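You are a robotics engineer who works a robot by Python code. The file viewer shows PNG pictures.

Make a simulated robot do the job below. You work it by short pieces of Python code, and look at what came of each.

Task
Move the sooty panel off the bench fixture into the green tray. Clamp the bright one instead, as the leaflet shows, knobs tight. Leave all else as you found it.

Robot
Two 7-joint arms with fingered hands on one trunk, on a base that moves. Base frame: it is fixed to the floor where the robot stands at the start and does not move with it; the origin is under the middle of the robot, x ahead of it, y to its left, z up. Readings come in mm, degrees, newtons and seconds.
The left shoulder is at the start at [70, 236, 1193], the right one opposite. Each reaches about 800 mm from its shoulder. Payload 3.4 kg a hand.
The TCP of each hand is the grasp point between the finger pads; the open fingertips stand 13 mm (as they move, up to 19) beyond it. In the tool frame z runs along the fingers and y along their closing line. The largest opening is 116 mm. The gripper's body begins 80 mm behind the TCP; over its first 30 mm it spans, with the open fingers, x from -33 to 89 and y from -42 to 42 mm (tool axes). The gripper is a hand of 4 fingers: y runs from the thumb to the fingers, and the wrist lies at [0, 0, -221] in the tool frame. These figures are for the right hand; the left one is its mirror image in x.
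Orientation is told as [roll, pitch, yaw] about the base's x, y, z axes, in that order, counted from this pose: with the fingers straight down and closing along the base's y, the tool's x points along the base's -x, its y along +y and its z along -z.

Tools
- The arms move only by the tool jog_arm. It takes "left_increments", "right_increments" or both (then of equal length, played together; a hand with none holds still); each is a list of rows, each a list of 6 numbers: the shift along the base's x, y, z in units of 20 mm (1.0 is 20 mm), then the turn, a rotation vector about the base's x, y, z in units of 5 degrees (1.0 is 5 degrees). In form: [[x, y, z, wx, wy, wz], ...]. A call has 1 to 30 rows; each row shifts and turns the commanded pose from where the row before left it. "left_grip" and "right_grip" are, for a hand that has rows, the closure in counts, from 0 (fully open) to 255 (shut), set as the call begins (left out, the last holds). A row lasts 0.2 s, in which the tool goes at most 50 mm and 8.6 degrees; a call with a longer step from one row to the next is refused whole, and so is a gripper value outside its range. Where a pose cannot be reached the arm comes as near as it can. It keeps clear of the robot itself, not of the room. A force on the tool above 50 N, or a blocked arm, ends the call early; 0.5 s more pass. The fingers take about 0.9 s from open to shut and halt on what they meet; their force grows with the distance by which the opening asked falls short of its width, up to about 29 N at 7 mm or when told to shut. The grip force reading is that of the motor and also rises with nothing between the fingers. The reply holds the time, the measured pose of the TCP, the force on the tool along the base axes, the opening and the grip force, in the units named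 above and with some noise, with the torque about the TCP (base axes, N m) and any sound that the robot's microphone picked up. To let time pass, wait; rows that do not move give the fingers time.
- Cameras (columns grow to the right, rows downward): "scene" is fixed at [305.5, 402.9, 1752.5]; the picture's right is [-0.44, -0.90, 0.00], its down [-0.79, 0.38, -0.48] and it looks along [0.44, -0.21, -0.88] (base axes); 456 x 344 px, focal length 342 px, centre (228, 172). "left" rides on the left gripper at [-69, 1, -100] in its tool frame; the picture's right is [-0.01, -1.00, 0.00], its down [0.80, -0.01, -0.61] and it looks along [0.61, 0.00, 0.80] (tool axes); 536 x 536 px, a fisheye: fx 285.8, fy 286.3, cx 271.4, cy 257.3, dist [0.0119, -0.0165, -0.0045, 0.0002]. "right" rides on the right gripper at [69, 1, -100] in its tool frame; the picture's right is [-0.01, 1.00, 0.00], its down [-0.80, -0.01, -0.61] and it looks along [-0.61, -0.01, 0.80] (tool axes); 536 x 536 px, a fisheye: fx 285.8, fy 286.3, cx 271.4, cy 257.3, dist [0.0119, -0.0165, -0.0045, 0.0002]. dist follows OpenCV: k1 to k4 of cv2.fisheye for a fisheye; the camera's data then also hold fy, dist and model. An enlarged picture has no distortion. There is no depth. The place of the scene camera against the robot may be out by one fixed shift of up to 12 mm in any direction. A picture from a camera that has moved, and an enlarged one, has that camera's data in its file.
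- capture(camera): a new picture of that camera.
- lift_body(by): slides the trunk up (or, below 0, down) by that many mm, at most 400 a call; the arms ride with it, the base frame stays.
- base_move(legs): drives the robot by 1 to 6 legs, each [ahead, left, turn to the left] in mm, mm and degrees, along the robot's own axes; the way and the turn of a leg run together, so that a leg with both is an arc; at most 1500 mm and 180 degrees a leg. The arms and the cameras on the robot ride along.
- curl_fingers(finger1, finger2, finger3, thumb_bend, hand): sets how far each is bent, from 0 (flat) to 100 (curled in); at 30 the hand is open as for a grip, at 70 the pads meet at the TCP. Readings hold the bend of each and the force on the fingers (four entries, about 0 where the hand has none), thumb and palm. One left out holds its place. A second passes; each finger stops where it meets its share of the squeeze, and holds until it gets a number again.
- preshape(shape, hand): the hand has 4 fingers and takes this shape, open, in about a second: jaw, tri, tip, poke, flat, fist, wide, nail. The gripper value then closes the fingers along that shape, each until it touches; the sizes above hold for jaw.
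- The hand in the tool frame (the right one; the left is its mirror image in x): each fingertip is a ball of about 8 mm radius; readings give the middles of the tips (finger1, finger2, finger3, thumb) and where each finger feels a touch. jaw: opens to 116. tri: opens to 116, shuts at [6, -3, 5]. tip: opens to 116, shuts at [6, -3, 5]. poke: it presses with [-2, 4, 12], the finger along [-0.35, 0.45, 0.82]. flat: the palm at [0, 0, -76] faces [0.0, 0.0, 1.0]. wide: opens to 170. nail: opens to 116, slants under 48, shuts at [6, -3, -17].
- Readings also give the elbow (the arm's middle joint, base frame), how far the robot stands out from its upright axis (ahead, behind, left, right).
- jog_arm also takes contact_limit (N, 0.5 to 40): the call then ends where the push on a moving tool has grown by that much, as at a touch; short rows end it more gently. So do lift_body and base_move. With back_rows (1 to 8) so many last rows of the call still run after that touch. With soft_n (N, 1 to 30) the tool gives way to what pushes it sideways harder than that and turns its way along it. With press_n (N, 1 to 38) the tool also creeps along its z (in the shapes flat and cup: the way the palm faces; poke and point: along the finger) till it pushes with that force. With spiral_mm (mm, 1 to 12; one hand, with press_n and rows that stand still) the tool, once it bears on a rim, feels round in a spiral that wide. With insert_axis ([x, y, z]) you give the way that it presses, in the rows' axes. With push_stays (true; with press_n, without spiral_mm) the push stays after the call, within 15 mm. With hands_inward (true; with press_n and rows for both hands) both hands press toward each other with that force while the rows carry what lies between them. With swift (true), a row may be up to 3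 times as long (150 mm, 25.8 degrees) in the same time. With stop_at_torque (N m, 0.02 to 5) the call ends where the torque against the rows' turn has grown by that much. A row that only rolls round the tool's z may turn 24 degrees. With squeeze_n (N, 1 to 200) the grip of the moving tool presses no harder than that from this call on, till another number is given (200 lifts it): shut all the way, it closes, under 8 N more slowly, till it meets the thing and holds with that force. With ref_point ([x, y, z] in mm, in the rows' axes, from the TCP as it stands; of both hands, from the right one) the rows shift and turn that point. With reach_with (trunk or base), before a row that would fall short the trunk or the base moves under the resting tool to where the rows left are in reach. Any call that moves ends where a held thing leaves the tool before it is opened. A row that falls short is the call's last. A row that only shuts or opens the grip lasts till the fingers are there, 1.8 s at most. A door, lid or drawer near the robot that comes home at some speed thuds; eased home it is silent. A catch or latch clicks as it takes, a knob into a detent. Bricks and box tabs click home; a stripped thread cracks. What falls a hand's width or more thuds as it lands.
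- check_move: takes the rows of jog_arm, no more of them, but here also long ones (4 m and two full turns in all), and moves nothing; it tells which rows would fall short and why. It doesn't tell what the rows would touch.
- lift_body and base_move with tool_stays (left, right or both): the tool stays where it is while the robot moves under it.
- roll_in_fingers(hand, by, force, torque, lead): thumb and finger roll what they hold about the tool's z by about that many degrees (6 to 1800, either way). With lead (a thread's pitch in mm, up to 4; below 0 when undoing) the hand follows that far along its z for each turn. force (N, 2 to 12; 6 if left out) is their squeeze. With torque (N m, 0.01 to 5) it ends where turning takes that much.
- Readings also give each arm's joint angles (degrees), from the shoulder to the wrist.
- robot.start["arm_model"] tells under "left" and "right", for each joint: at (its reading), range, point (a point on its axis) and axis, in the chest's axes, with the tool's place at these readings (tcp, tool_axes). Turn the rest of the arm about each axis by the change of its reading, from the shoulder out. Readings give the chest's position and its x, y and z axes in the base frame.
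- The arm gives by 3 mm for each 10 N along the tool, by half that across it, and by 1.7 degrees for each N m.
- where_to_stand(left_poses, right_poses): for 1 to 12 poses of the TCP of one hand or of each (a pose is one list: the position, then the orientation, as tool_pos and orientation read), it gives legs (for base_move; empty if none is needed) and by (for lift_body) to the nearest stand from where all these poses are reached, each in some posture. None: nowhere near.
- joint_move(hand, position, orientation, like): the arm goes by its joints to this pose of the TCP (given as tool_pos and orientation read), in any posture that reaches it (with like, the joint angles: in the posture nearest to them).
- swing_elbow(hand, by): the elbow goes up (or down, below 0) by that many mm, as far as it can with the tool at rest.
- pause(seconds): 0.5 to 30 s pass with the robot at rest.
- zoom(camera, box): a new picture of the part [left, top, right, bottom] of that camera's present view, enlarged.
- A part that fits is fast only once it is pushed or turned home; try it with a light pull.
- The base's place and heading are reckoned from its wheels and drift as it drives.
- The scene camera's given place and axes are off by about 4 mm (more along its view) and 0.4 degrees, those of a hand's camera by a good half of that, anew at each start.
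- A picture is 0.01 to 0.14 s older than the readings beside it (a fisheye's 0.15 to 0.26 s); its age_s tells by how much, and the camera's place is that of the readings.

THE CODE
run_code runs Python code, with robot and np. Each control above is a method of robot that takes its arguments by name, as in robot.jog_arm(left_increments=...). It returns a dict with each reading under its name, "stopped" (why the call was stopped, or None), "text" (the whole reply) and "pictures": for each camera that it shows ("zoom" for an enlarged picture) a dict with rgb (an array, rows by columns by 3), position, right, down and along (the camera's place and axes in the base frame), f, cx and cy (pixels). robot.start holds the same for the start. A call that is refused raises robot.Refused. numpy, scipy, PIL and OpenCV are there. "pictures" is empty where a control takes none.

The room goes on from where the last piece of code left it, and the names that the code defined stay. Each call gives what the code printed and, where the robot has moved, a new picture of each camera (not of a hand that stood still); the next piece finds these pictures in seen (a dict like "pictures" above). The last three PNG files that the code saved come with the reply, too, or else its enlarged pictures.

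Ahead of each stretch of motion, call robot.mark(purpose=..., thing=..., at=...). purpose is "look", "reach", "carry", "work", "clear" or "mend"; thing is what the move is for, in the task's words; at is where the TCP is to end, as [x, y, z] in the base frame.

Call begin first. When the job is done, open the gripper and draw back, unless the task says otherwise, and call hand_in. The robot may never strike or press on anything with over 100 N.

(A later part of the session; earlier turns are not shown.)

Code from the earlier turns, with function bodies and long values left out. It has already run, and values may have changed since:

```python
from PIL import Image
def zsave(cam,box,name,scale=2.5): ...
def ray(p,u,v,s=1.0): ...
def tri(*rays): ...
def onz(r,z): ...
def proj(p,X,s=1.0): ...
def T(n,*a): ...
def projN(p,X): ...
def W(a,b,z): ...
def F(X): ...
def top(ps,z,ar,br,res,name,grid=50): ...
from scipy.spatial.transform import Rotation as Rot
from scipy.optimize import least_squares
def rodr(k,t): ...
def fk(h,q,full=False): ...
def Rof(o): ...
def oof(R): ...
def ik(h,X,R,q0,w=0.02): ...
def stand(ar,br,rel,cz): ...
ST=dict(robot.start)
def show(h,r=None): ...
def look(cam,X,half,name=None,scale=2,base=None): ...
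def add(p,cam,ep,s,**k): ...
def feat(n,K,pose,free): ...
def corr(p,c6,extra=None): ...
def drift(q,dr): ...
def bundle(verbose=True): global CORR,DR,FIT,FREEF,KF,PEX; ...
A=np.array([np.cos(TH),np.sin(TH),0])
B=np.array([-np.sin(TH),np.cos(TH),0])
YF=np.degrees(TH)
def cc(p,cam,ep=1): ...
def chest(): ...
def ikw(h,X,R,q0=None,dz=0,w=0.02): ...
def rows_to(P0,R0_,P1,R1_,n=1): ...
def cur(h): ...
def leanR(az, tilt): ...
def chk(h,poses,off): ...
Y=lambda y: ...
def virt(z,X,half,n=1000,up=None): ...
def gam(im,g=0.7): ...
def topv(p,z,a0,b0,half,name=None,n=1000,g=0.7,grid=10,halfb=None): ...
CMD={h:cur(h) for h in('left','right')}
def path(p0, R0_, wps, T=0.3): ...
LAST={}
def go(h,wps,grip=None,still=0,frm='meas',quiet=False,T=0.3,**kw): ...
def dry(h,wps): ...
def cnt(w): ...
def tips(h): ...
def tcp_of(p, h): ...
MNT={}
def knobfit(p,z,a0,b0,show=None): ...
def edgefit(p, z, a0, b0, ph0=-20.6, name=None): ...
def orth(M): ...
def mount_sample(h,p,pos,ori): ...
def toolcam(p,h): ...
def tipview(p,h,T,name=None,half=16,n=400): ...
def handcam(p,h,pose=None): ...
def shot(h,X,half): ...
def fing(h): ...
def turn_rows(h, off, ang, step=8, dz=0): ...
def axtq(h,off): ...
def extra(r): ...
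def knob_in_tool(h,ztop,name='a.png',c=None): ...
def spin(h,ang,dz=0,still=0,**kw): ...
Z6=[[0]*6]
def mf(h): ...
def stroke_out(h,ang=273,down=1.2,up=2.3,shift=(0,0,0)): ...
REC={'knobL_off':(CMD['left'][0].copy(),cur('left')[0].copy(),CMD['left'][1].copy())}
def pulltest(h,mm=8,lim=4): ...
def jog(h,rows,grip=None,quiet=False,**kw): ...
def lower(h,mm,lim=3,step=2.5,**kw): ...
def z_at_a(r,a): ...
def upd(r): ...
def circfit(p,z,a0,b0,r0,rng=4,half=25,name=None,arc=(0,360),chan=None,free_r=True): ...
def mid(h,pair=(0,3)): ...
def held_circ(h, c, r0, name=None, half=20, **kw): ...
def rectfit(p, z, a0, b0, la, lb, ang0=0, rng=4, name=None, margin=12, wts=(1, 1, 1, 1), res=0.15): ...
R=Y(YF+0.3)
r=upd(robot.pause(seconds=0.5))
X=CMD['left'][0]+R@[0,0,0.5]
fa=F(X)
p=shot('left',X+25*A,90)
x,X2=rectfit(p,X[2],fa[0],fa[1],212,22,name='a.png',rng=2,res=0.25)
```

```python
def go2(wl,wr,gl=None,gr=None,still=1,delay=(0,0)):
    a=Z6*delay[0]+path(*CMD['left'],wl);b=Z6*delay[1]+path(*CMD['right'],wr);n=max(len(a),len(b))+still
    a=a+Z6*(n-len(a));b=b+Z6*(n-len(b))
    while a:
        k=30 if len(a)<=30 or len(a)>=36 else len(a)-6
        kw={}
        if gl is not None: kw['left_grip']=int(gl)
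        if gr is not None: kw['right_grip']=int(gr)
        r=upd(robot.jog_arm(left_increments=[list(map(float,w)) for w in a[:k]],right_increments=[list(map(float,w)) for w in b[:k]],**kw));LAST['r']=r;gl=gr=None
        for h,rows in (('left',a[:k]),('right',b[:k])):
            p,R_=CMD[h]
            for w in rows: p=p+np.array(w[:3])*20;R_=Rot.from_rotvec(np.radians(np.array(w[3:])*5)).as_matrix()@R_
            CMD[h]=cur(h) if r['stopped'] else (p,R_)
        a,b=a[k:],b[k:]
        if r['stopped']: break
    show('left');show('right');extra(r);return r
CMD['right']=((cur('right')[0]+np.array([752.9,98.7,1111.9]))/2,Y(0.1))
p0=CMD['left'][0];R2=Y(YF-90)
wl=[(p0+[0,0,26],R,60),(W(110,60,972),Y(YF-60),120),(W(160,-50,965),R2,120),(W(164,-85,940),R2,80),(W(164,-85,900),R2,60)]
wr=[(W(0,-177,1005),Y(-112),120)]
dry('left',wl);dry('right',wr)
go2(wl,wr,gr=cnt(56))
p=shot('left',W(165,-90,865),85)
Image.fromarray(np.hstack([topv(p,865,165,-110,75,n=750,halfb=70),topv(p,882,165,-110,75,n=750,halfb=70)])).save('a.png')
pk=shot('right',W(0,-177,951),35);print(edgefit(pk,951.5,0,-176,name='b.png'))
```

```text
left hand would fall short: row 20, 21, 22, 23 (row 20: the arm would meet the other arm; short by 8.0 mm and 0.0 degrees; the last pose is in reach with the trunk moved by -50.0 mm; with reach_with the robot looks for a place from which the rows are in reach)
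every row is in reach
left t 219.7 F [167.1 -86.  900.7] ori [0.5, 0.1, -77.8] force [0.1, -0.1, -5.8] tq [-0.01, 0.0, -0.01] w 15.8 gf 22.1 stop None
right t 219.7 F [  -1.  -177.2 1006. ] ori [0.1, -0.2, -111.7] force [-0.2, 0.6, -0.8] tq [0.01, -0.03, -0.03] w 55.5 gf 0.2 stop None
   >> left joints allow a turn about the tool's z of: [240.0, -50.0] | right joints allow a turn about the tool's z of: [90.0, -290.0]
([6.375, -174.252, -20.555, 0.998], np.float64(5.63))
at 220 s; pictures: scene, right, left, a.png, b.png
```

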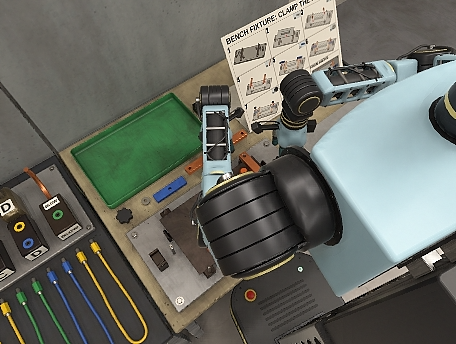

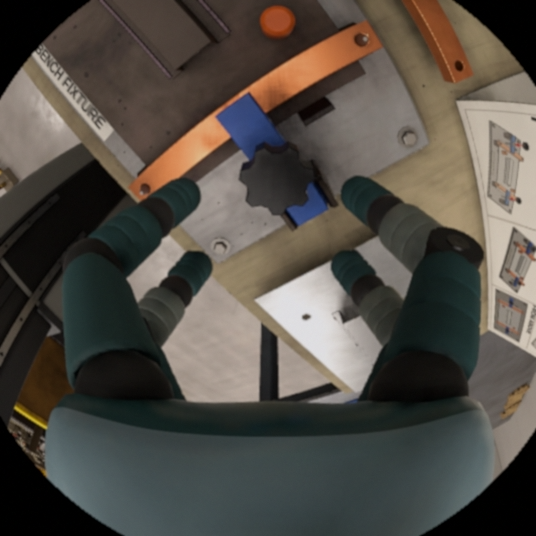

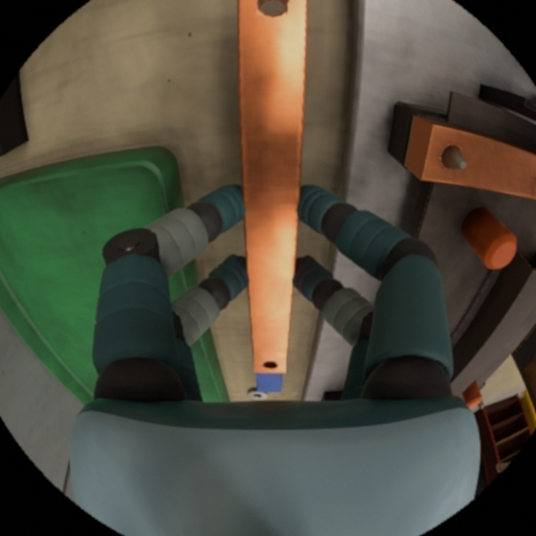

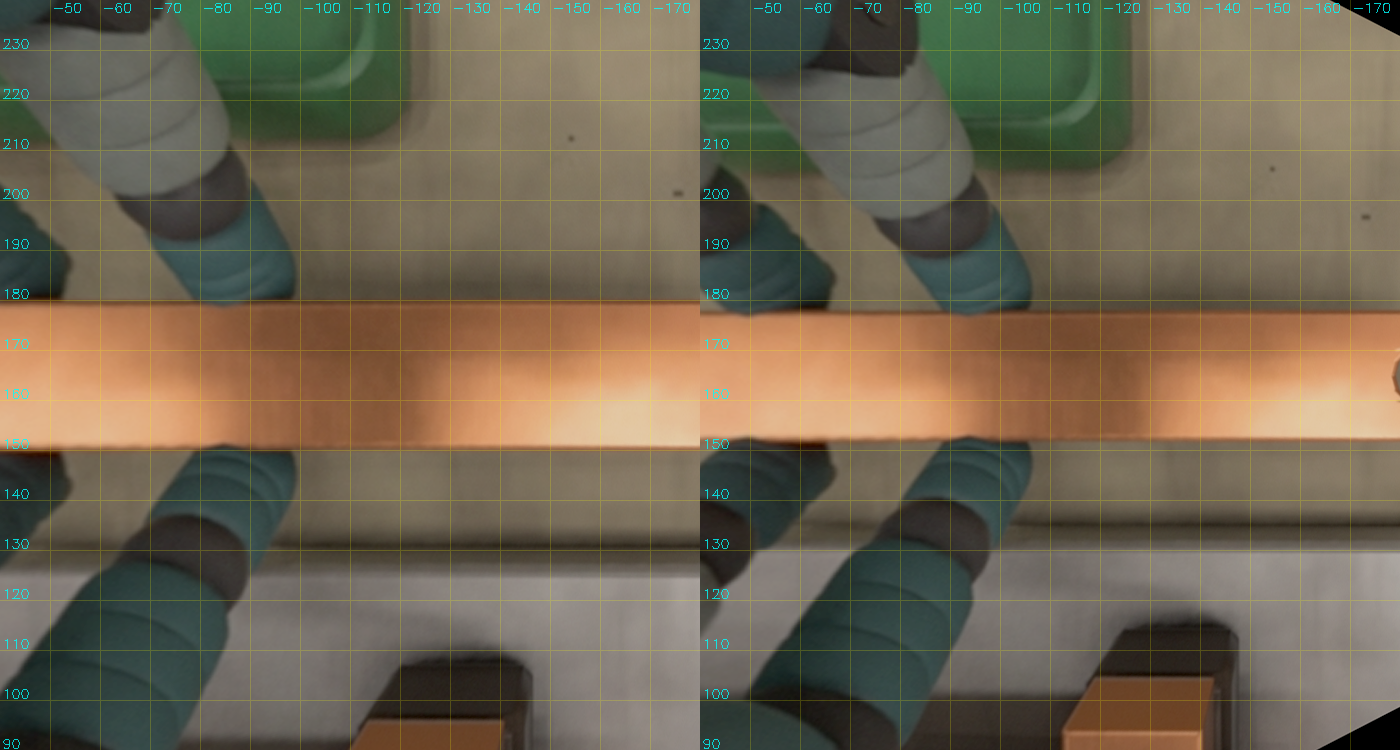

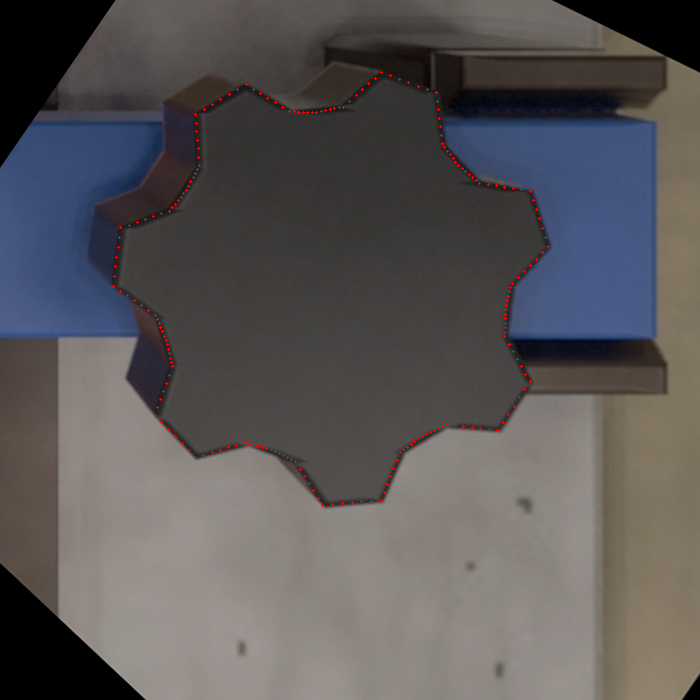

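```python
R=Y(YF-90)
go('left',[(W(164.5,-85,875),R,50)],frm='cmd',quiet=True)
r=lower('left',14,4,2)
if r['stopped']:
    REC['barL_park']=(CMD['left'][0].copy(),R.copy())
    robot.mark(purpose='clear',thing='left copper bar',at=list(W(100,110,1030)))
    jog('left',Z6,grip=cnt(27));fing('left')
    X=CMD['left'][0]+R@[-1,0,1];fa=F(X)
    p=shot('left',X-25*B,90);x,X2=rectfit(p,X[2],fa[0],fa[1],22,212,name='a.png',rng=2,res=0.25);print('tool',cur('left')[1].T@(X2-CMD['left'][0]))
    p0=CMD['left'][0]
    go('left',[(p0+[0,0,60],R,70),(W(150,20,990),R,150),(W(100,120,1030),R,150)],frm='cmd')
    robot.mark(purpose='reach',thing='right knob',at=list(W(4,-175,947)))
    Rr=Y(-135)
    go('right',[(W(4.5,-175,975),Rr,70),(W(4.5,-175,960),Rr,40)],frm='cmd',still=1)
    print(ST['right_joint angles'])
    knob_in_tool('right',951.5,'b.png')
```

```text
left t 223.2 F [167.8 -88.  864.4] ori [0.5, 0.2, -77.7] force [0.7, 0.4, -3.7] tq [0.06, 0.0, 0.03] w 15.9 gf 21.8 stop stopped in row 7 (left hand): the force on the tool changed by as much as was asked; the commanded pose now lies on the row's line, as far along as the tool got
   >> stopped in row 7 (left hand): the force on the tool changed by as much as was asked; the commanded pose now lies on the row's line, as far along as th
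left t 224.6 F [167.4 -88.2 864.2] ori [0.5, 0.1, -77.8] force [0.4, -0.5, 0.1] tq [0.01, -0.02, -0.01] w 26.5 gf 0.0 stop None
  bend [61.0, 60.0, 61.0, 61.0] ff [0.0, 0.0, 0.0, 0.1, 0.0, 0.0] tips [[-19.5, 21.3, 4.5], [18.8, 21.9, 5.6], [19.0, -21.7, 5.3], [-19.3, -20.3, 4.3]] touch None mean [0.29, 0.29, -0.84]
  rect [164.838, -86.953, 0.048, 0.987] by size [164.8 -86.  862. ] score 6.5
tool [-1.   0.3  2.4]
left t 227.9 F [ 102.   120.  1030.3] ori [0.6, 0.0, -77.7] force [-1.1, 0.1, 0.5] tq [0.04, 0.0, 0.01] w 26.5 gf 0.1 stop None
right t 229.8 F [   4.  -174.   961.2] ori [0.0, -0.3, -134.7] force [0.2, -0.5, -0.2] tq [-0.01, 0.04, -0.02] w 55.5 gf 0.2 stop None
[37.8, 20.9, -77.1, 107.5, 41.6, -95.5, 123.3]
  knob F [   6.8 -176.7  951.2] tool [1.  2.7 8.8] phase -20.542 score 5.23
at 230 s; pictures: scene, right, left, a.png, b.png
```

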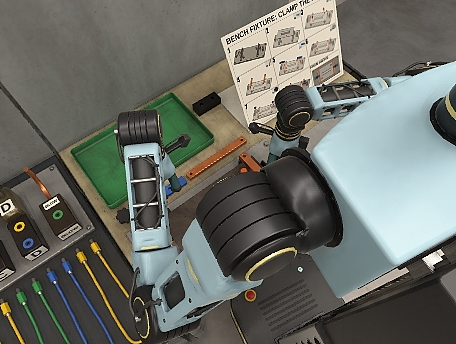

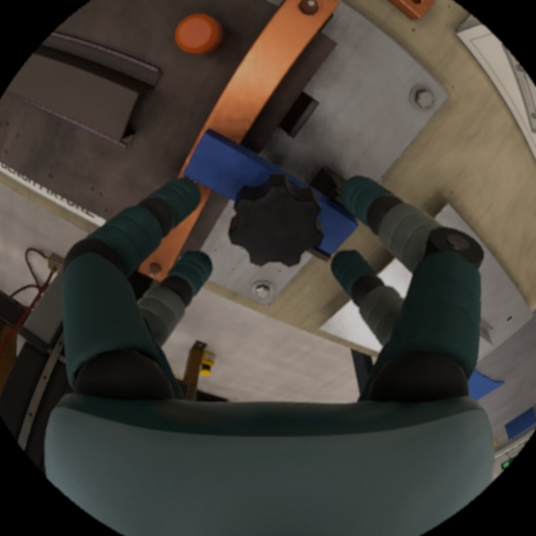

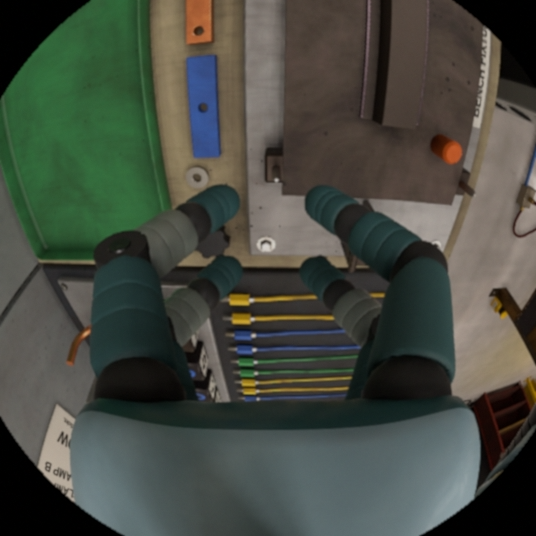

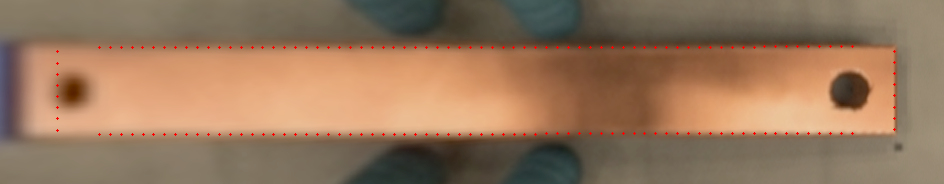

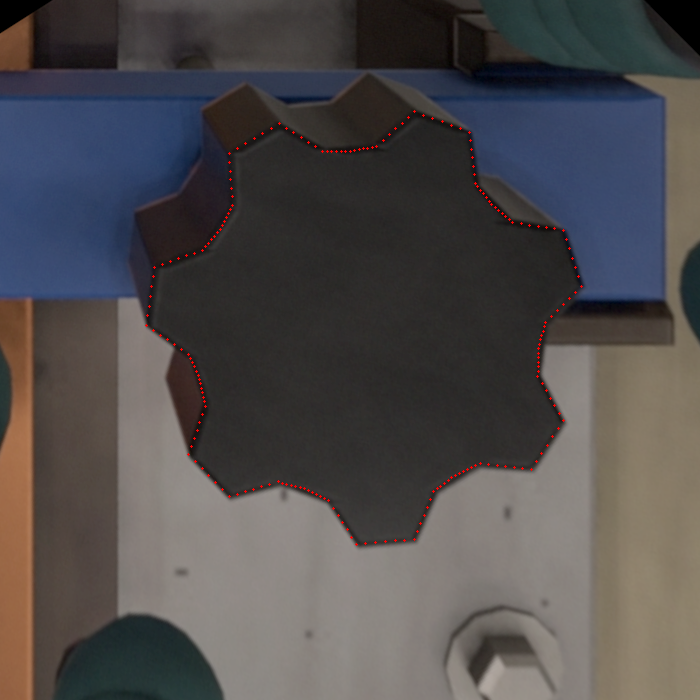

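```python
go('right',[(W(6.2,-176.5,947),Rr,25)],frm='cmd',grip=cnt(48),quiet=True)
robot.mark(purpose='work',thing='right knob',at=list(CMD['right'][0]))
r=jog('right',Z6*5,grip=255,squeeze_n=16);fing('right')
knob_in_tool('right',951.5,'b.png')
def touch_centre(h):
    T=np.array([t for t in ST[h+'_touch'] if t is not None])
    s=least_squares(lambda x:np.hypot(T[:,0]-x[0],T[:,1]-x[1])-x[2],[0,0,20.]);return s.x
print(touch_centre('right'))
```

```text
right t 233.8 F [   4.1 -176.   946.9] ori [0.1, -0.4, -134.5] force [-0.3, -0.5, -0.5] tq [-0.06, -0.02, 0.06] w 23.9 gf 16.2 stop None
  bend [63.0, 63.0, 64.0, 62.0] ff [13.7, 12.9, 13.1, 0.1, 12.0, 0.0] tips [[19.4, 18.2, 3.8], [-18.7, 18.5, 4.1], [-18.7, -17.2, 3.2], [19.0, -17.0, 2.6]] touch [[15.2, 14.5, 3.7], [-15.1, 15.6, 3.9], [-14.7, -14.1, 4.0], [15.2, -12.6, 2.6]] mean [0.05, -0.08, 0.14]
  knob F [   9.  -175.8  953.3] tool [ 2.6  1.  -6.3] phase -20.454 score 3.51
[-0.5  0.9 20.7]
at 234 s; pictures: scene, right, b.png
```

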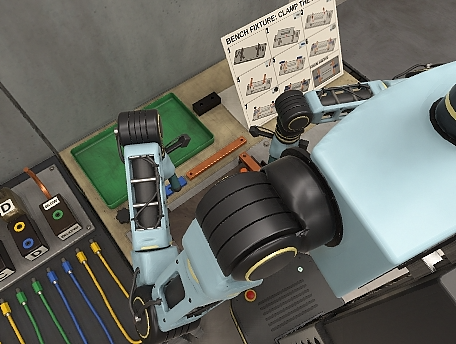

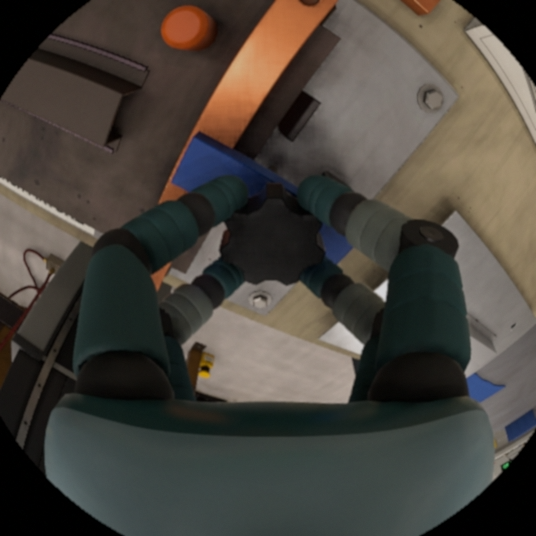

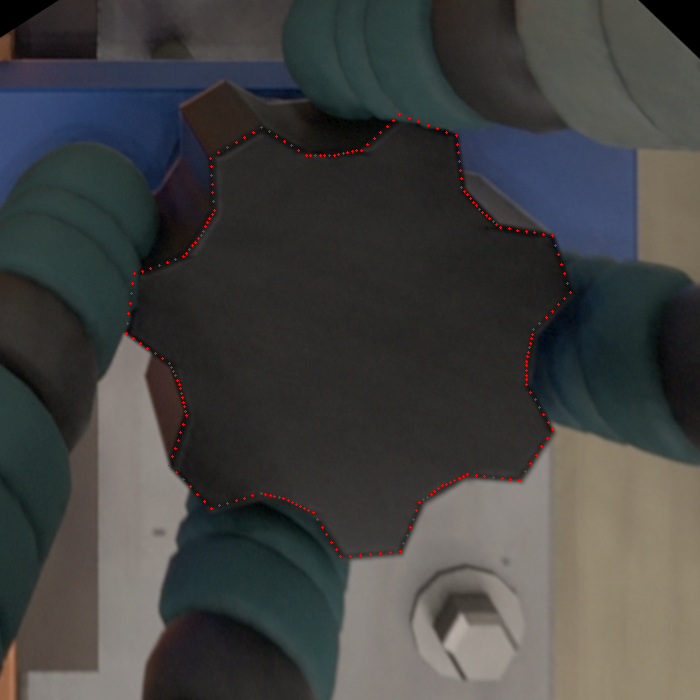

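```python
MNT['right'][0]=np.array([66.3,1,-98.8])
r=jog('right',turn_rows('right',[0,0,0],20,5)+Z6,stop_at_torque=0.7);fing('right')
r=spin('right',250,1.0,3);fing('right');print(ST['right_joint angles'],F(ST['right_elbow']))
knob_in_tool('right',952.5,'b.png')
turnsR=270
```

```text
right t 235.1 F [   4.3 -176.4  947.2] ori [0.0, -0.2, -114.8] force [-3.1, -2.0, -3.4] tq [-0.08, 0.04, -0.05] w 23.5 gf 16.2 stop None
  bend [64.0, 63.0, 63.0, 62.0] ff [12.5, 14.2, 13.4, 0.0, 13.2, 0.0] tips [[19.4, 18.2, 3.8], [-18.7, 18.5, 4.1], [-18.7, -17.2, 3.2], [19.0, -17.0, 2.6]] touch [[14.7, 13.4, 4.6], [-14.0, 13.4, 3.8], [-16.3, -13.7, 3.9], [16.2, -12.9, 3.2]] mean None
right t 238.5 F [   4.3 -176.5  947.3] ori [0.5, -0.3, 135.2] force [-2.9, -0.5, -2.4] tq [0.03, 0.01, -0.02] w 22.5 gf 16.1 stop None
  bend [63.0, 63.0, 64.0, 63.0] ff [16.2, 18.0, 15.8, 0.0, 16.6, 0.0] tips [[19.4, 18.2, 3.8], [-18.7, 18.5, 4.1], [-19.0, -17.3, 3.3], [18.6, -16.4, 3.7]] touch [[15.1, 13.8, 3.3], [-14.9, 15.3, 4.4], [-15.3, -13.9, 3.8], [14.8, -13.0, 4.2]] mean [-2.53, -0.95, -2.92]
[78.5, 15.5, -118.6, 105.9, 69.2, -63.8, -126.9] [ -37.2 -443.1 1315.6]
  knob F [   5.3 -177.1  952.6] tool [-0.   1.1 -4.6] phase -8.798 score 3.86
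at 239 s; pictures: scene, right, b.png
```

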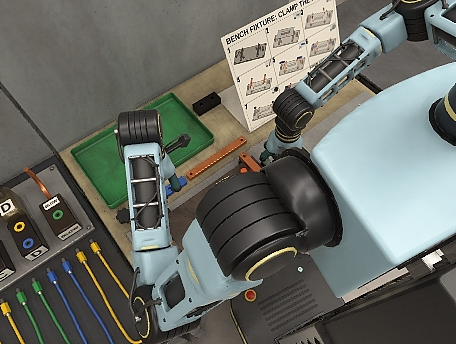

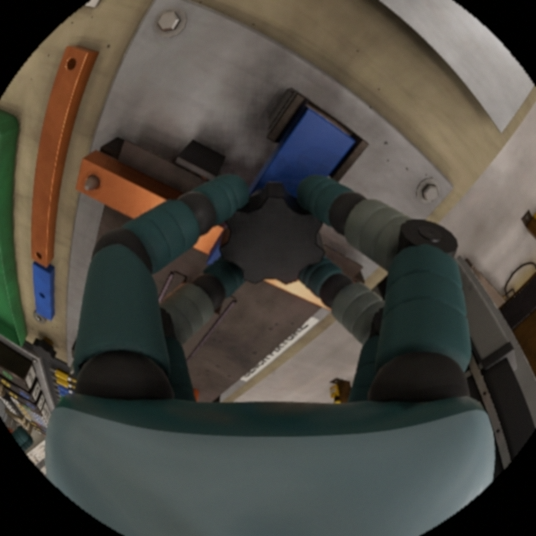

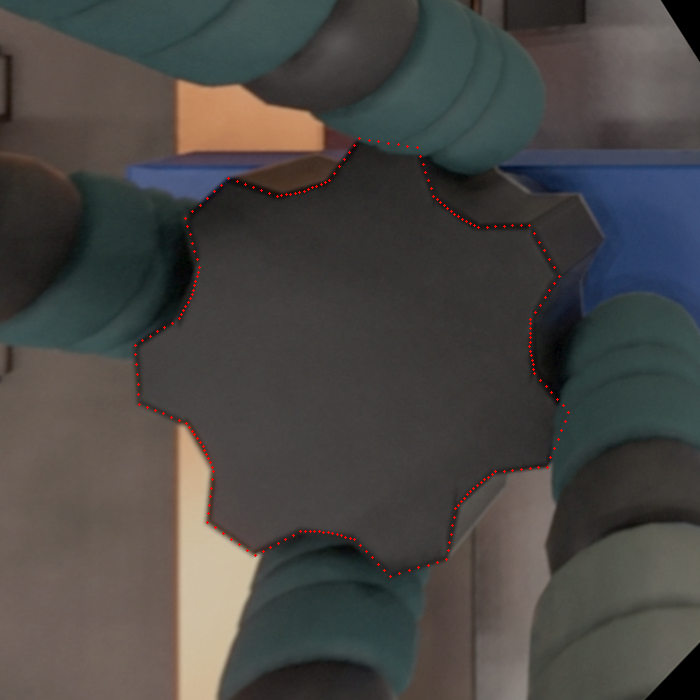

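```python
free=False
for i in range(7):
    ok=stroke_out('right',ang=270,down=0.0,up=0.95,shift=(-0.4,-0.1,0) if i==0 else (0,0,0));turnsR+=270
    if not ok: break
    X,t,ph=knob_in_tool('right',952.5+(i+1)*0.95,'b.png')
    if np.linalg.norm(mf('right'))>14: print('high force');break
    if turnsR>=1340:
        free=pulltest('right')
        if free: break
print(turnsR,free)
```

```text
right t 246.9 F [   2.6 -177.2  951. ] cmd [   5.8 -176.5  948.9] mean [-2.9 -2.5 -0.3] tq [-0.01, 0.02, -0.06] ff [12.4, 13.2, 10.5, 0.1, 11.1, 0.0] q [79.0, 15.6, -118.6, 106.5, 69.3, -64.0, -126.7] None
  knob F [   5.7 -176.   951.8] tool [-0.4 -0.2 -2.9] phase 1.489 score 4.22
right t 255.1 F [   4.7 -177.1  952.9] cmd [   5.8 -176.5  949.9] mean [-1.6 -3.   0.1] tq [-0.02, 0.05, -0.03] ff [12.7, 13.4, 10.1, 0.0, 11.7, 0.0] q [78.4, 15.8, -117.8, 106.6, 68.9, -64.8, -126.8] None
  knob F [   5.2 -176.7  951.9] tool [-0.1  0.6 -2. ] phase 13.382 score 4.5
right t 263.8 F [   3.8 -178.6  953.4] cmd [   5.8 -176.5  950.8] mean [-2.1 -2.6  0. ] tq [-0.03, -0.01, -0.04] ff [13.6, 12.8, 10.2, 0.1, 9.1, 0.0] q [79.3, 15.8, -118.6, 106.6, 69.8, -63.9, -127.1] None
  knob F [   5.2 -175.3  953.4] tool [-1.3 -0.1 -2.6] phase 25.577 score 4.91
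right t 271.8 F [   4.5 -175.4  954.3] cmd [   5.8 -176.5  951.8] mean [-3.1 -1.3 -0.2] tq [-0.01, 0.05, -0.06] ff [12.8, 13.4, 12.1, 0.0, 10.4, 0.0] q [79.9, 15.4, -119.0, 106.8, 69.8, -63.4, -126.5] None
  knob F [   4.8 -176.7  954.4] tool [-0.4  0.9 -2.6] phase -13.322 score 4.19
   >> stopped in row 2 (right hand): the force on the tool changed by as much as was asked; the commanded pose now lies on the row's line, as far along as t
  pull: z 954.3 -> 954.4 force [-2.4, 0.5, -0.3] held
right t 281.1 F [   4.7 -177.8  955.6] cmd [   5.8 -176.5  952.7] mean [-2.1 -1.2 -0.3] tq [0.01, 0.06, -0.02] ff [13.2, 12.1, 12.6, 0.0, 9.8, 0.0] q [80.4, 15.4, -119.0, 107.2, 70.2, -63.6, -126.4] None
  knob F [   7.2 -178.1  957.2] tool [ 2.1 -0.3 -4.4] phase 4.549 score 1.85
  pull: z 955.6 -> 964.3 force [0.0, 0.4, -1.1] FREE
1620 True
at 282 s; pictures: scene, right, b.png
```

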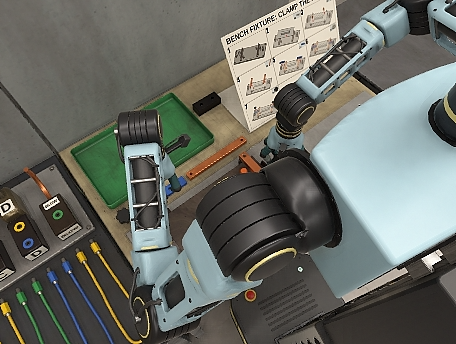

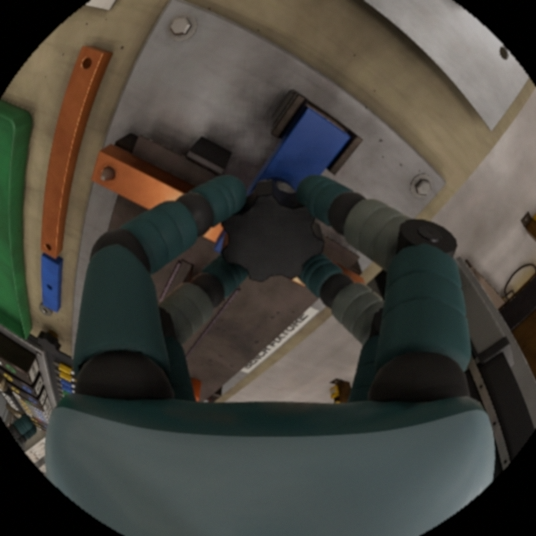

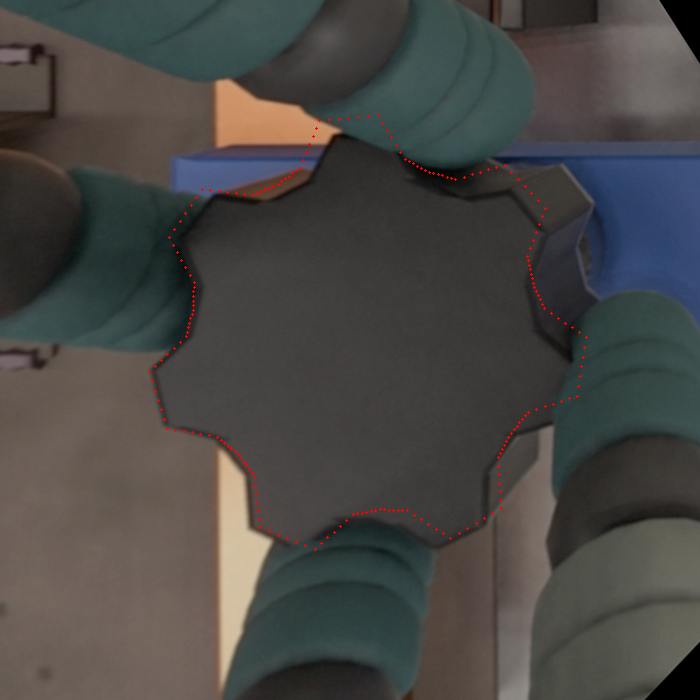

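```python
REC['studR']=W(5.3,-176.6,0)
def safe(h,wps):
    p,R_=CMD[h];rows=path(p,R_,wps);k=int(np.ceil(len(rows)/30))
    if k>1:
        rr=[]
        for i in range(0,len(rows),k):
            g=np.array(rows[i:i+k]);Rg=Rot.identity()
            for w in g: Rg=Rot.from_rotvec(np.radians(w[3:]*5))*Rg
            rr.append(list(map(float,np.r_[g[:,:3].sum(0),np.degrees(Rg.as_rotvec())/5])))
        rows=rr
    t=robot.check_move(**{h+'_increments':rows})['text'].split('\n')[0]
    if 'every row is in reach' not in t: raise RuntimeError(t)
def mv(h,wps,**kw):
    safe(h,wps);r=go(h,wps,frm='cmd',**kw)
    if r['stopped'] and 'contact_limit' not in kw: raise RuntimeError(r['stopped'])
    return r
robot.mark(purpose='carry',thing='right knob',at=list(W(105,-284,872)))
Rr=Y(YF+90);p0=CMD['right'][0]
mv('right',[(p0+[0,0,20],None,60),(W(80,-260,972),Rr,130),(W(105,-284,930),Rr,100),(W(105,-284,890),Rr,70)],still=1)
p=shot('right',W(105,-284,860),90);topv(p,865,105,-284,80,'a.png',n=800)
X,t,ph=knob_in_tool('right',892.5,'b.png')
```

```text
right t 285.3 F [ 104.8 -285.3  895.1] ori [0.2, 0.3, 102.9] force [0.2, -0.3, -0.8] tq [0.01, -0.01, -0.01] w 22.5 gf 11.6 stop None
  knob F [ 104.6 -283.3  891.4] tool [-0.7  0.4 -1.4] phase 19.929 score 3.97
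at 285 s; pictures: scene, right, a.png, b.png
```

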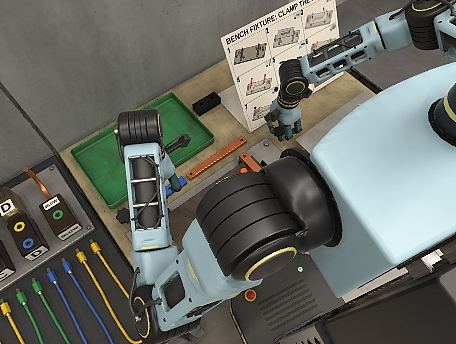

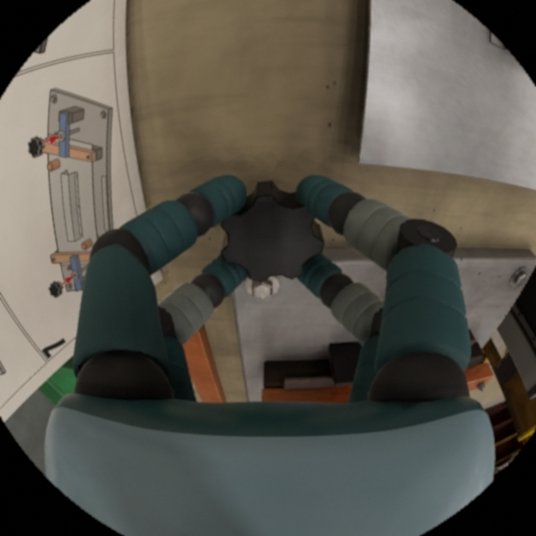

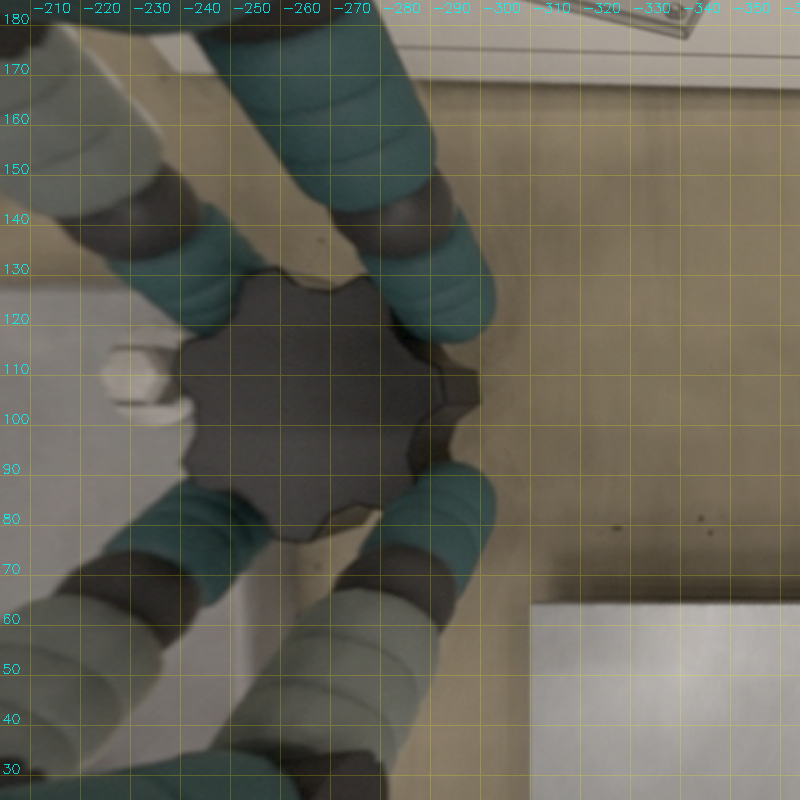

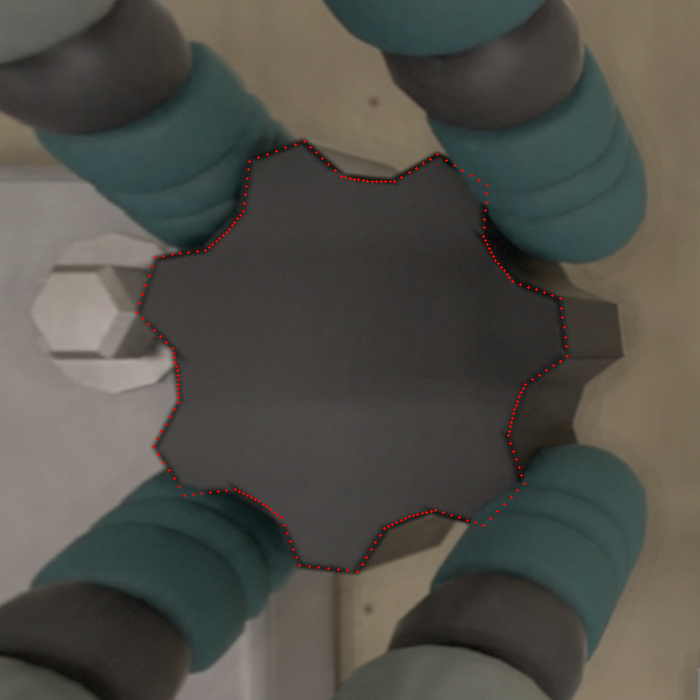

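```python
go('right',[(W(107,-285,879),Rr,40)],frm='cmd',quiet=True)
r=lower('right',17,3,2)
if r['stopped']:
    REC['knobR_park']=(CMD['right'][0].copy(),Rr.copy())
    robot.mark(purpose='clear',thing='right knob',at=list(CMD['right'][0]+[0,0,60]))
    jog('right',Z6,grip=cnt(42))
    X,t,ph=knob_in_tool('right',CMD['right'][0][2]+1.5)
    p0=CMD['right'][0];Rr=Y(YF)
    robot.mark(purpose='reach',thing='right washer',at=list(W(23,-176.5,935)))
    mv('right',[(p0+[0,0,50],None,80),(W(70,-230,965),Y(YF+55),130),(W(23,-176.5,965),Rr,120),(W(23,-176.5,950),Rr,50)],still=1,grip=cnt(38))
    p=shot('right',W(4,-177,926),35);x,_=circfit(p,925.7,4,-177,12,name='b.png',half=35);print(x.tolist(),F(mid('right')[0]),F(CMD['right'][0]))
```

```text
right t 288.3 F [ 106.4 -283.7  873.9] ori [0.2, 0.3, 102.9] force [-0.5, -0.1, -0.9] tq [0.0, 0.03, 0.02] w 23.0 gf 9.7 stop stopped in row 7 (right hand): the force on the tool changed by as much as was asked; the commanded pose now lies on the row's line, as far along as the tool got
   >> stopped in row 7 (right hand): the force on the tool changed by as much as was asked; the commanded pose now lies on the row's line, as far along as t
right t 289.6 F [ 106.6 -284.1  873.4] ori [0.1, 0.3, 102.9] force [0.0, -0.6, 0.5] tq [-0.01, -0.01, 0.02] w 42.4 gf 0.0 stop None
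  knob F [ 106.4 -285.   876.3] tool [-0.   0.6 -2.4] phase 20.216 score 5.21
right t 293.7 F [  22.  -175.8  951.8] ori [0.0, -0.1, 12.7] force [0.7, 0.2, 0.2] tq [0.03, 0.02, 0.0] w 37.8 gf 0.1 stop None
[4.44, -177.38, 11.99] [   3.8 -176.7  945.5] [  23.  -176.5  950. ]
at 294 s; pictures: scene, right, a.png, b.png
```

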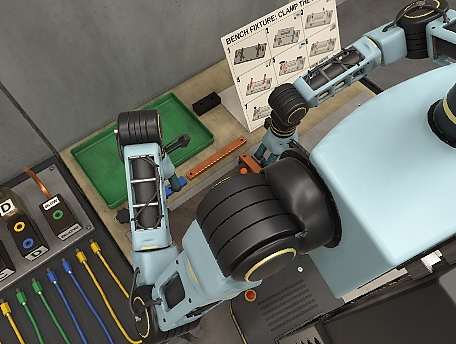

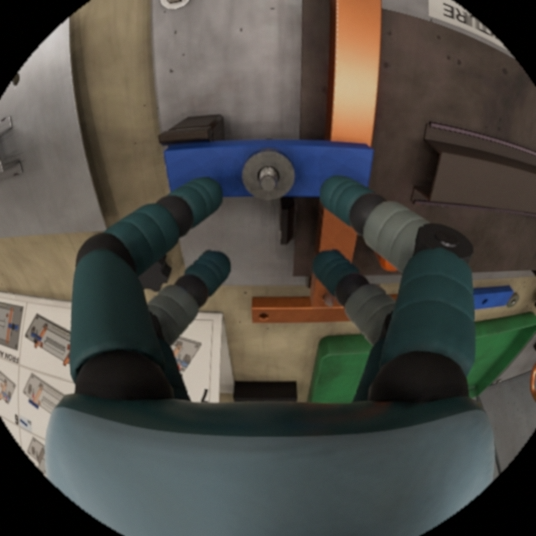

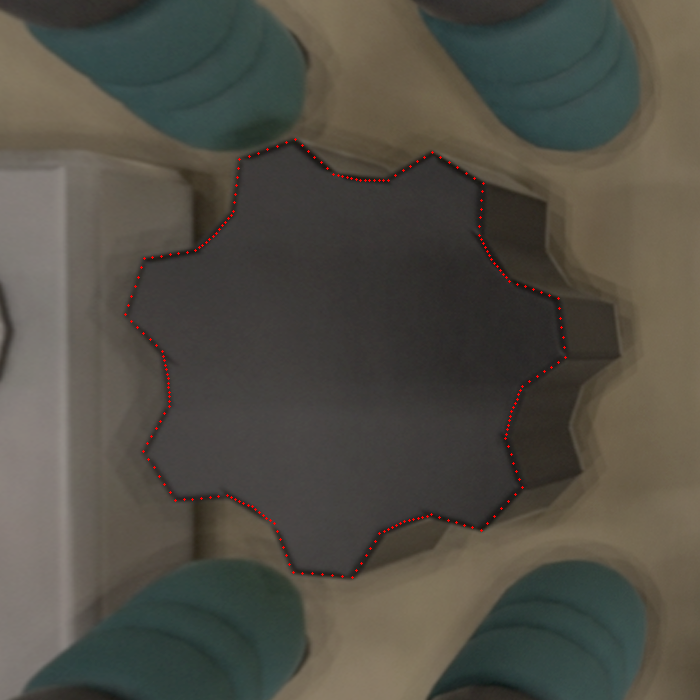

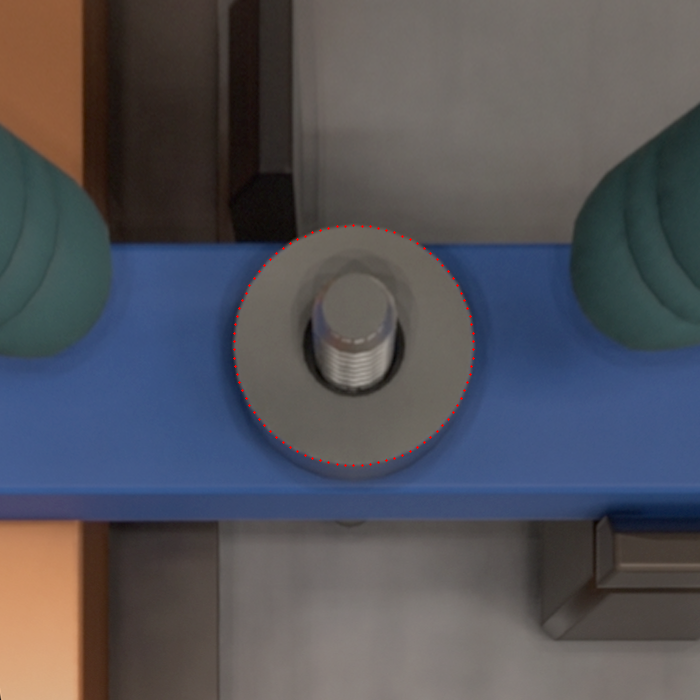

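```python
def washer_grip(h,zstand):
    p=CMD[h][0];dz=ST[h+'_tool_pos'][2]-(zstand+2.5)
    if dz>0.5: jog(h,[[0,0,-dz/20/max(1,int(np.ceil(dz/6))),0,0,0]]*max(1,int(np.ceil(dz/6))),quiet=True)
    for i in range(3):
        r=jog(h,Z6*7,press_n=2.5,quiet=True)
        if ST.get(h+'_touch') and any(t is not None for t in ST[h+'_touch']): break
    show(h);fing(h)
    jog(h,[[0,0,0.1,0,0,0]],quiet=True)
    r=jog(h,Z6*8,grip=255,squeeze_n=8);fing(h)
    for i in range(3):
        T=tips(h);half=(T[0][1]-T[3][1])/2
        if half<12.8: break
        r=jog(h,[[0,0,0.05,0,0,0]]+Z6*4);fing(h)
d=W(x[0],x[1],0)-(CMD['right'][0]+Rr@np.array([19,0,0]));d[2]=-8;print(d)
go('right',[(CMD['right'][0]+d,Rr,30)],frm='cmd',quiet=True,grip=cnt(35))
washer_grip('right',934.5)
held_circ('right',[19,0,11],12,'a.png');
```

```text
[ 0.6 -0.8 -8. ]
right t 297.4 F [  23.3 -177.6  934.8] ori [-0.1, 0.0, 12.7] force [1.7, -0.1, 5.1] tq [-0.17, 0.05, 0.07] w 35.8 gf 0.0 stop None
  bend [58.0, 58.0, 58.0, 58.0] ff [0.0, 0.0, 0.0, 0.1, 5.6, 0.0] tips [[19.2, 25.4, 3.8], [-19.0, 25.5, 4.4], [-18.6, -25.0, 3.4], [18.7, -26.5, 5.1]] touch [None, None, None, [16.9, -27.7, 13.7]] mean [0.22, -0.14, 1.24]
right t 301.1 F [  22.2 -175.9  935.5] ori [0.3, 0.1, 12.7] force [0.6, 0.3, 5.9] tq [0.01, 0.07, -0.04] w 11.0 gf 8.2 stop None
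  bend [68.0, 71.0, 71.0, 65.0] ff [5.4, 0.0, 0.1, 0.0, 5.5, 0.0] tips [[19.7, 12.7, 1.7], [-18.8, 5.2, 4.4], [-18.8, -5.9, 4.4], [19.5, -11.6, 1.6]] touch [[18.5, 11.1, 10.0], None, None, [18.8, -11.4, 9.8]] mean [0.06, 0.04, 1.58]
  circle tool [18.3  0.8 11. ] r 12.2 by size [19.1  0.8  9.2]
at 301 s; pictures: scene, right, a.png
```

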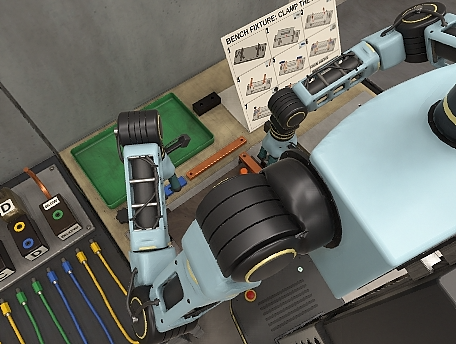

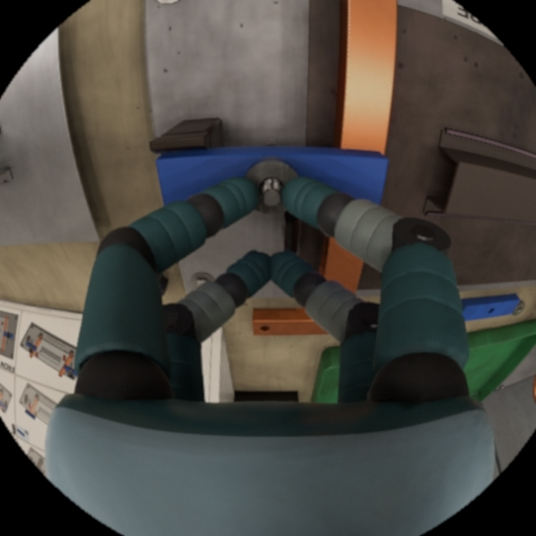

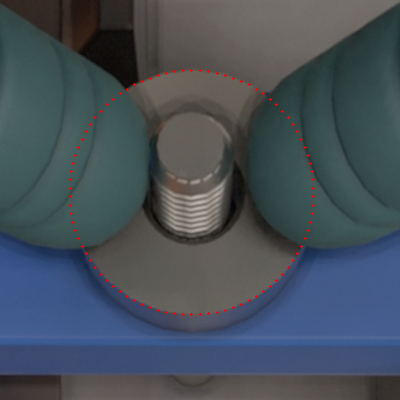

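```python
REC['washR']=(CMD['right'][0].copy(),Rr.copy())
robot.mark(purpose='carry',thing='right washer',at=list(W(-59,-212,881)))
r=jog('right',[[0,0,0.1,0,0,0]]*4+Z6*2);fing('right')
held_circ('right',[19,0,11],12,'a.png');
```

```text
right t 302.4 F [  23.5 -176.6  942.4] ori [0.2, 0.0, 12.7] force [-1.2, 1.2, -0.6] tq [0.02, -0.01, -0.03] w 10.6 gf 8.2 stop None
  bend [68.0, 71.0, 71.0, 65.0] ff [3.2, 0.1, 0.0, 0.0, 2.2, 0.0] tips [[18.4, 10.7, 2.1], [-18.8, 5.2, 4.4], [-18.8, -5.9, 4.4], [18.8, -11.8, 2.2]] touch [[20.4, 11.4, 10.5], None, None, [18.3, -11.8, 10.8]] mean [-0.77, 1.07, -0.64]
  circle tool [18.7  0.2 11. ] r 12.12 by size [19.2  0.2  9.9]
at 302 s; pictures: scene, right, a.png
```

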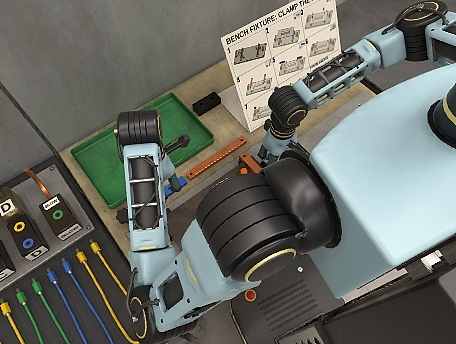

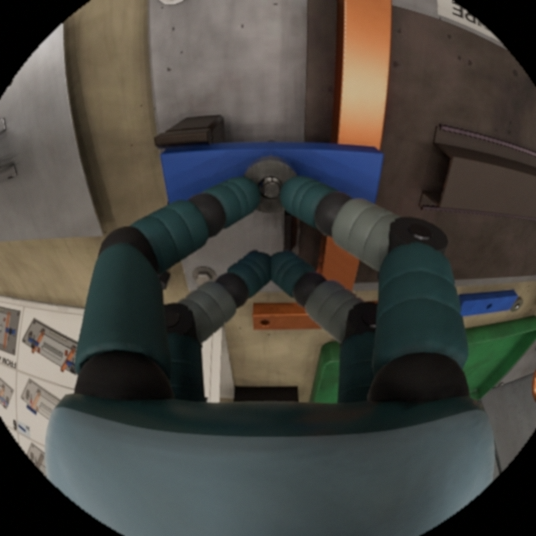

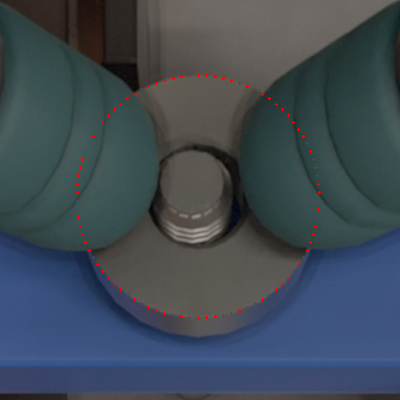

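```python
p0=CMD['right'][0]
go('right',[(p0+0.5*B+[0,0,2],Rr,10),(p0+0.5*B+[0,0,16],Rr,20)],frm='cmd',still=1);fing('right')
if ST.get('right_touch') and ST['right_touch'][0] is not None:
    p0=CMD['right'][0]
    mv('right',[(p0+[0,0,8],Rr,40),(W(-59,-212,962),Rr,80),(W(-59,-212,893),Rr,60)],still=1,T=0.4);fing('right')
    held_circ('right',[19,0,10.5],12,'a.png')
```

```text
right t 304.0 F [  24.2 -175.4  958.6] ori [0.2, 0.0, 12.7] force [0.4, 0.7, 0.0] tq [0.03, 0.01, -0.02] w 10.5 gf 7.7 stop None
  bend [69.0, 71.0, 71.0, 65.0] ff [3.0, 0.0, 0.0, 0.0, 3.0, 0.1] tips [[18.4, 10.7, 2.1], [-18.8, 5.2, 4.4], [-18.8, -5.9, 4.4], [18.8, -11.8, 2.2]] touch [[19.0, 11.5, 11.5], None, None, [19.7, -13.3, 11.7]] mean None
right t 307.5 F [ -59.7 -212.4  891. ] ori [0.2, 0.0, 12.7] force [0.6, -0.1, -0.5] tq [-0.01, 0.0, -0.01] w 10.5 gf 8.6 stop None
  bend [69.0, 71.0, 71.0, 65.0] ff [2.7, 0.1, 0.0, 0.0, 2.8, 0.1] tips [[18.4, 10.7, 2.1], [-18.8, 5.2, 4.4], [-18.8, -5.9, 4.4], [18.8, -11.8, 2.2]] touch [[19.6, 11.0, 11.6], None, None, [18.4, -13.3, 12.3]] mean None
  circle tool [21.9 -0.  10.5] r 12.13 by size [22.3  0.   9.3]
at 307 s; pictures: scene, right, a.png
```

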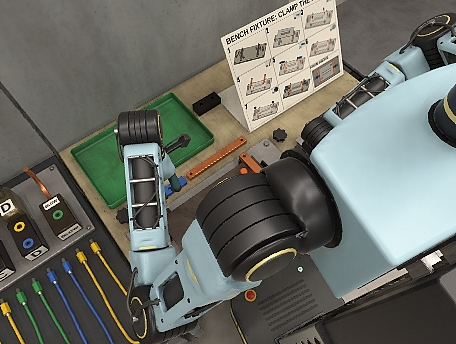

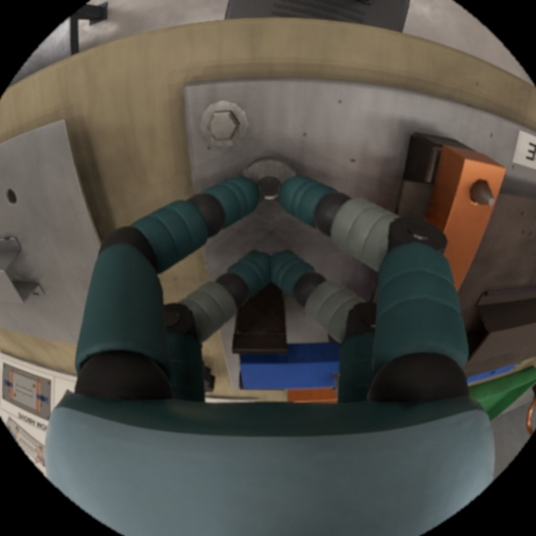

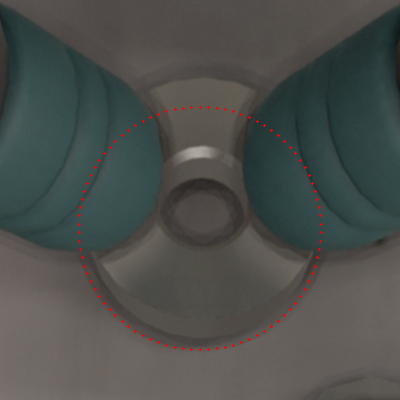

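```python
r=lower('right',16,3,2)
if r['stopped']:
    REC['washR_park']=(CMD['right'][0].copy(),Rr.copy())
    robot.mark(purpose='clear',thing='right washer',at=list(CMD['right'][0]+[0,0,70]))
    jog('right',Z6,grip=cnt(33))
    p=shot('right',CMD['right'][0]+Rr@[19,0,11],35);Image.fromarray(gam(p['rgb'])).resize((700,700)).save('a.png')
    robot.mark(purpose='reach',thing='right clamp',at=list(W(4,-173,922)))
    p0=CMD['right'][0];Rr=Y(YF-90)
    mv('right',[(p0+[0,0,75],None,80),(W(-20,-190,965),Y(YF-50),100),(W(4.5,-173.5,962),Rr,100),(W(4.5,-173.5,935),Rr,50)],still=1,grip=cnt(37))
    p=shot('right',W(4,-176,921),60);topv(p,920.5,4,-176,60,'b.png',n=900)
    x,X2=rectfit(p,920.5,4,-177,26,100,name='c.png',rng=3);print('tool',cur('right')[1].T@(X2-CMD['right'][0]),F(CMD['right'][0]))
```

```text
right t 309.2 F [ -58.7 -212.4  881.4] ori [0.2, 0.1, 12.7] force [-0.3, -0.1, 1.0] tq [-0.04, 0.0, 0.0] w 10.7 gf 8.1 stop stopped in row 6 (right hand): the force on the tool changed by as much as was asked; the commanded pose now lies on the row's line, as far along as the tool got
   >> stopped in row 6 (right hand): the force on the tool changed by as much as was asked; the commanded pose now lies on the row's line, as far along as t
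right t 310.3 F [ -59.4 -211.6  882.2] ori [0.2, 0.0, 12.7] force [0.4, 0.0, -0.3] tq [0.03, 0.03, 0.04] w 32.6 gf 0.0 stop None
right t 315.0 F [   4.7 -174.1  936.8] ori [0.1, -0.2, -77.4] force [0.4, -0.3, -0.2] tq [0.0, -0.04, 0.02] w 35.7 gf 0.0 stop None
  rect [3.631, -174.181, -0.124, 0.985] by size [   3.6 -175.2  918.8] score 6.6
tool [-1.6 -0.9 16.2] [   4.5 -173.5  935. ]
at 315 s; pictures: scene, right, a.png, b.png, c.png
```

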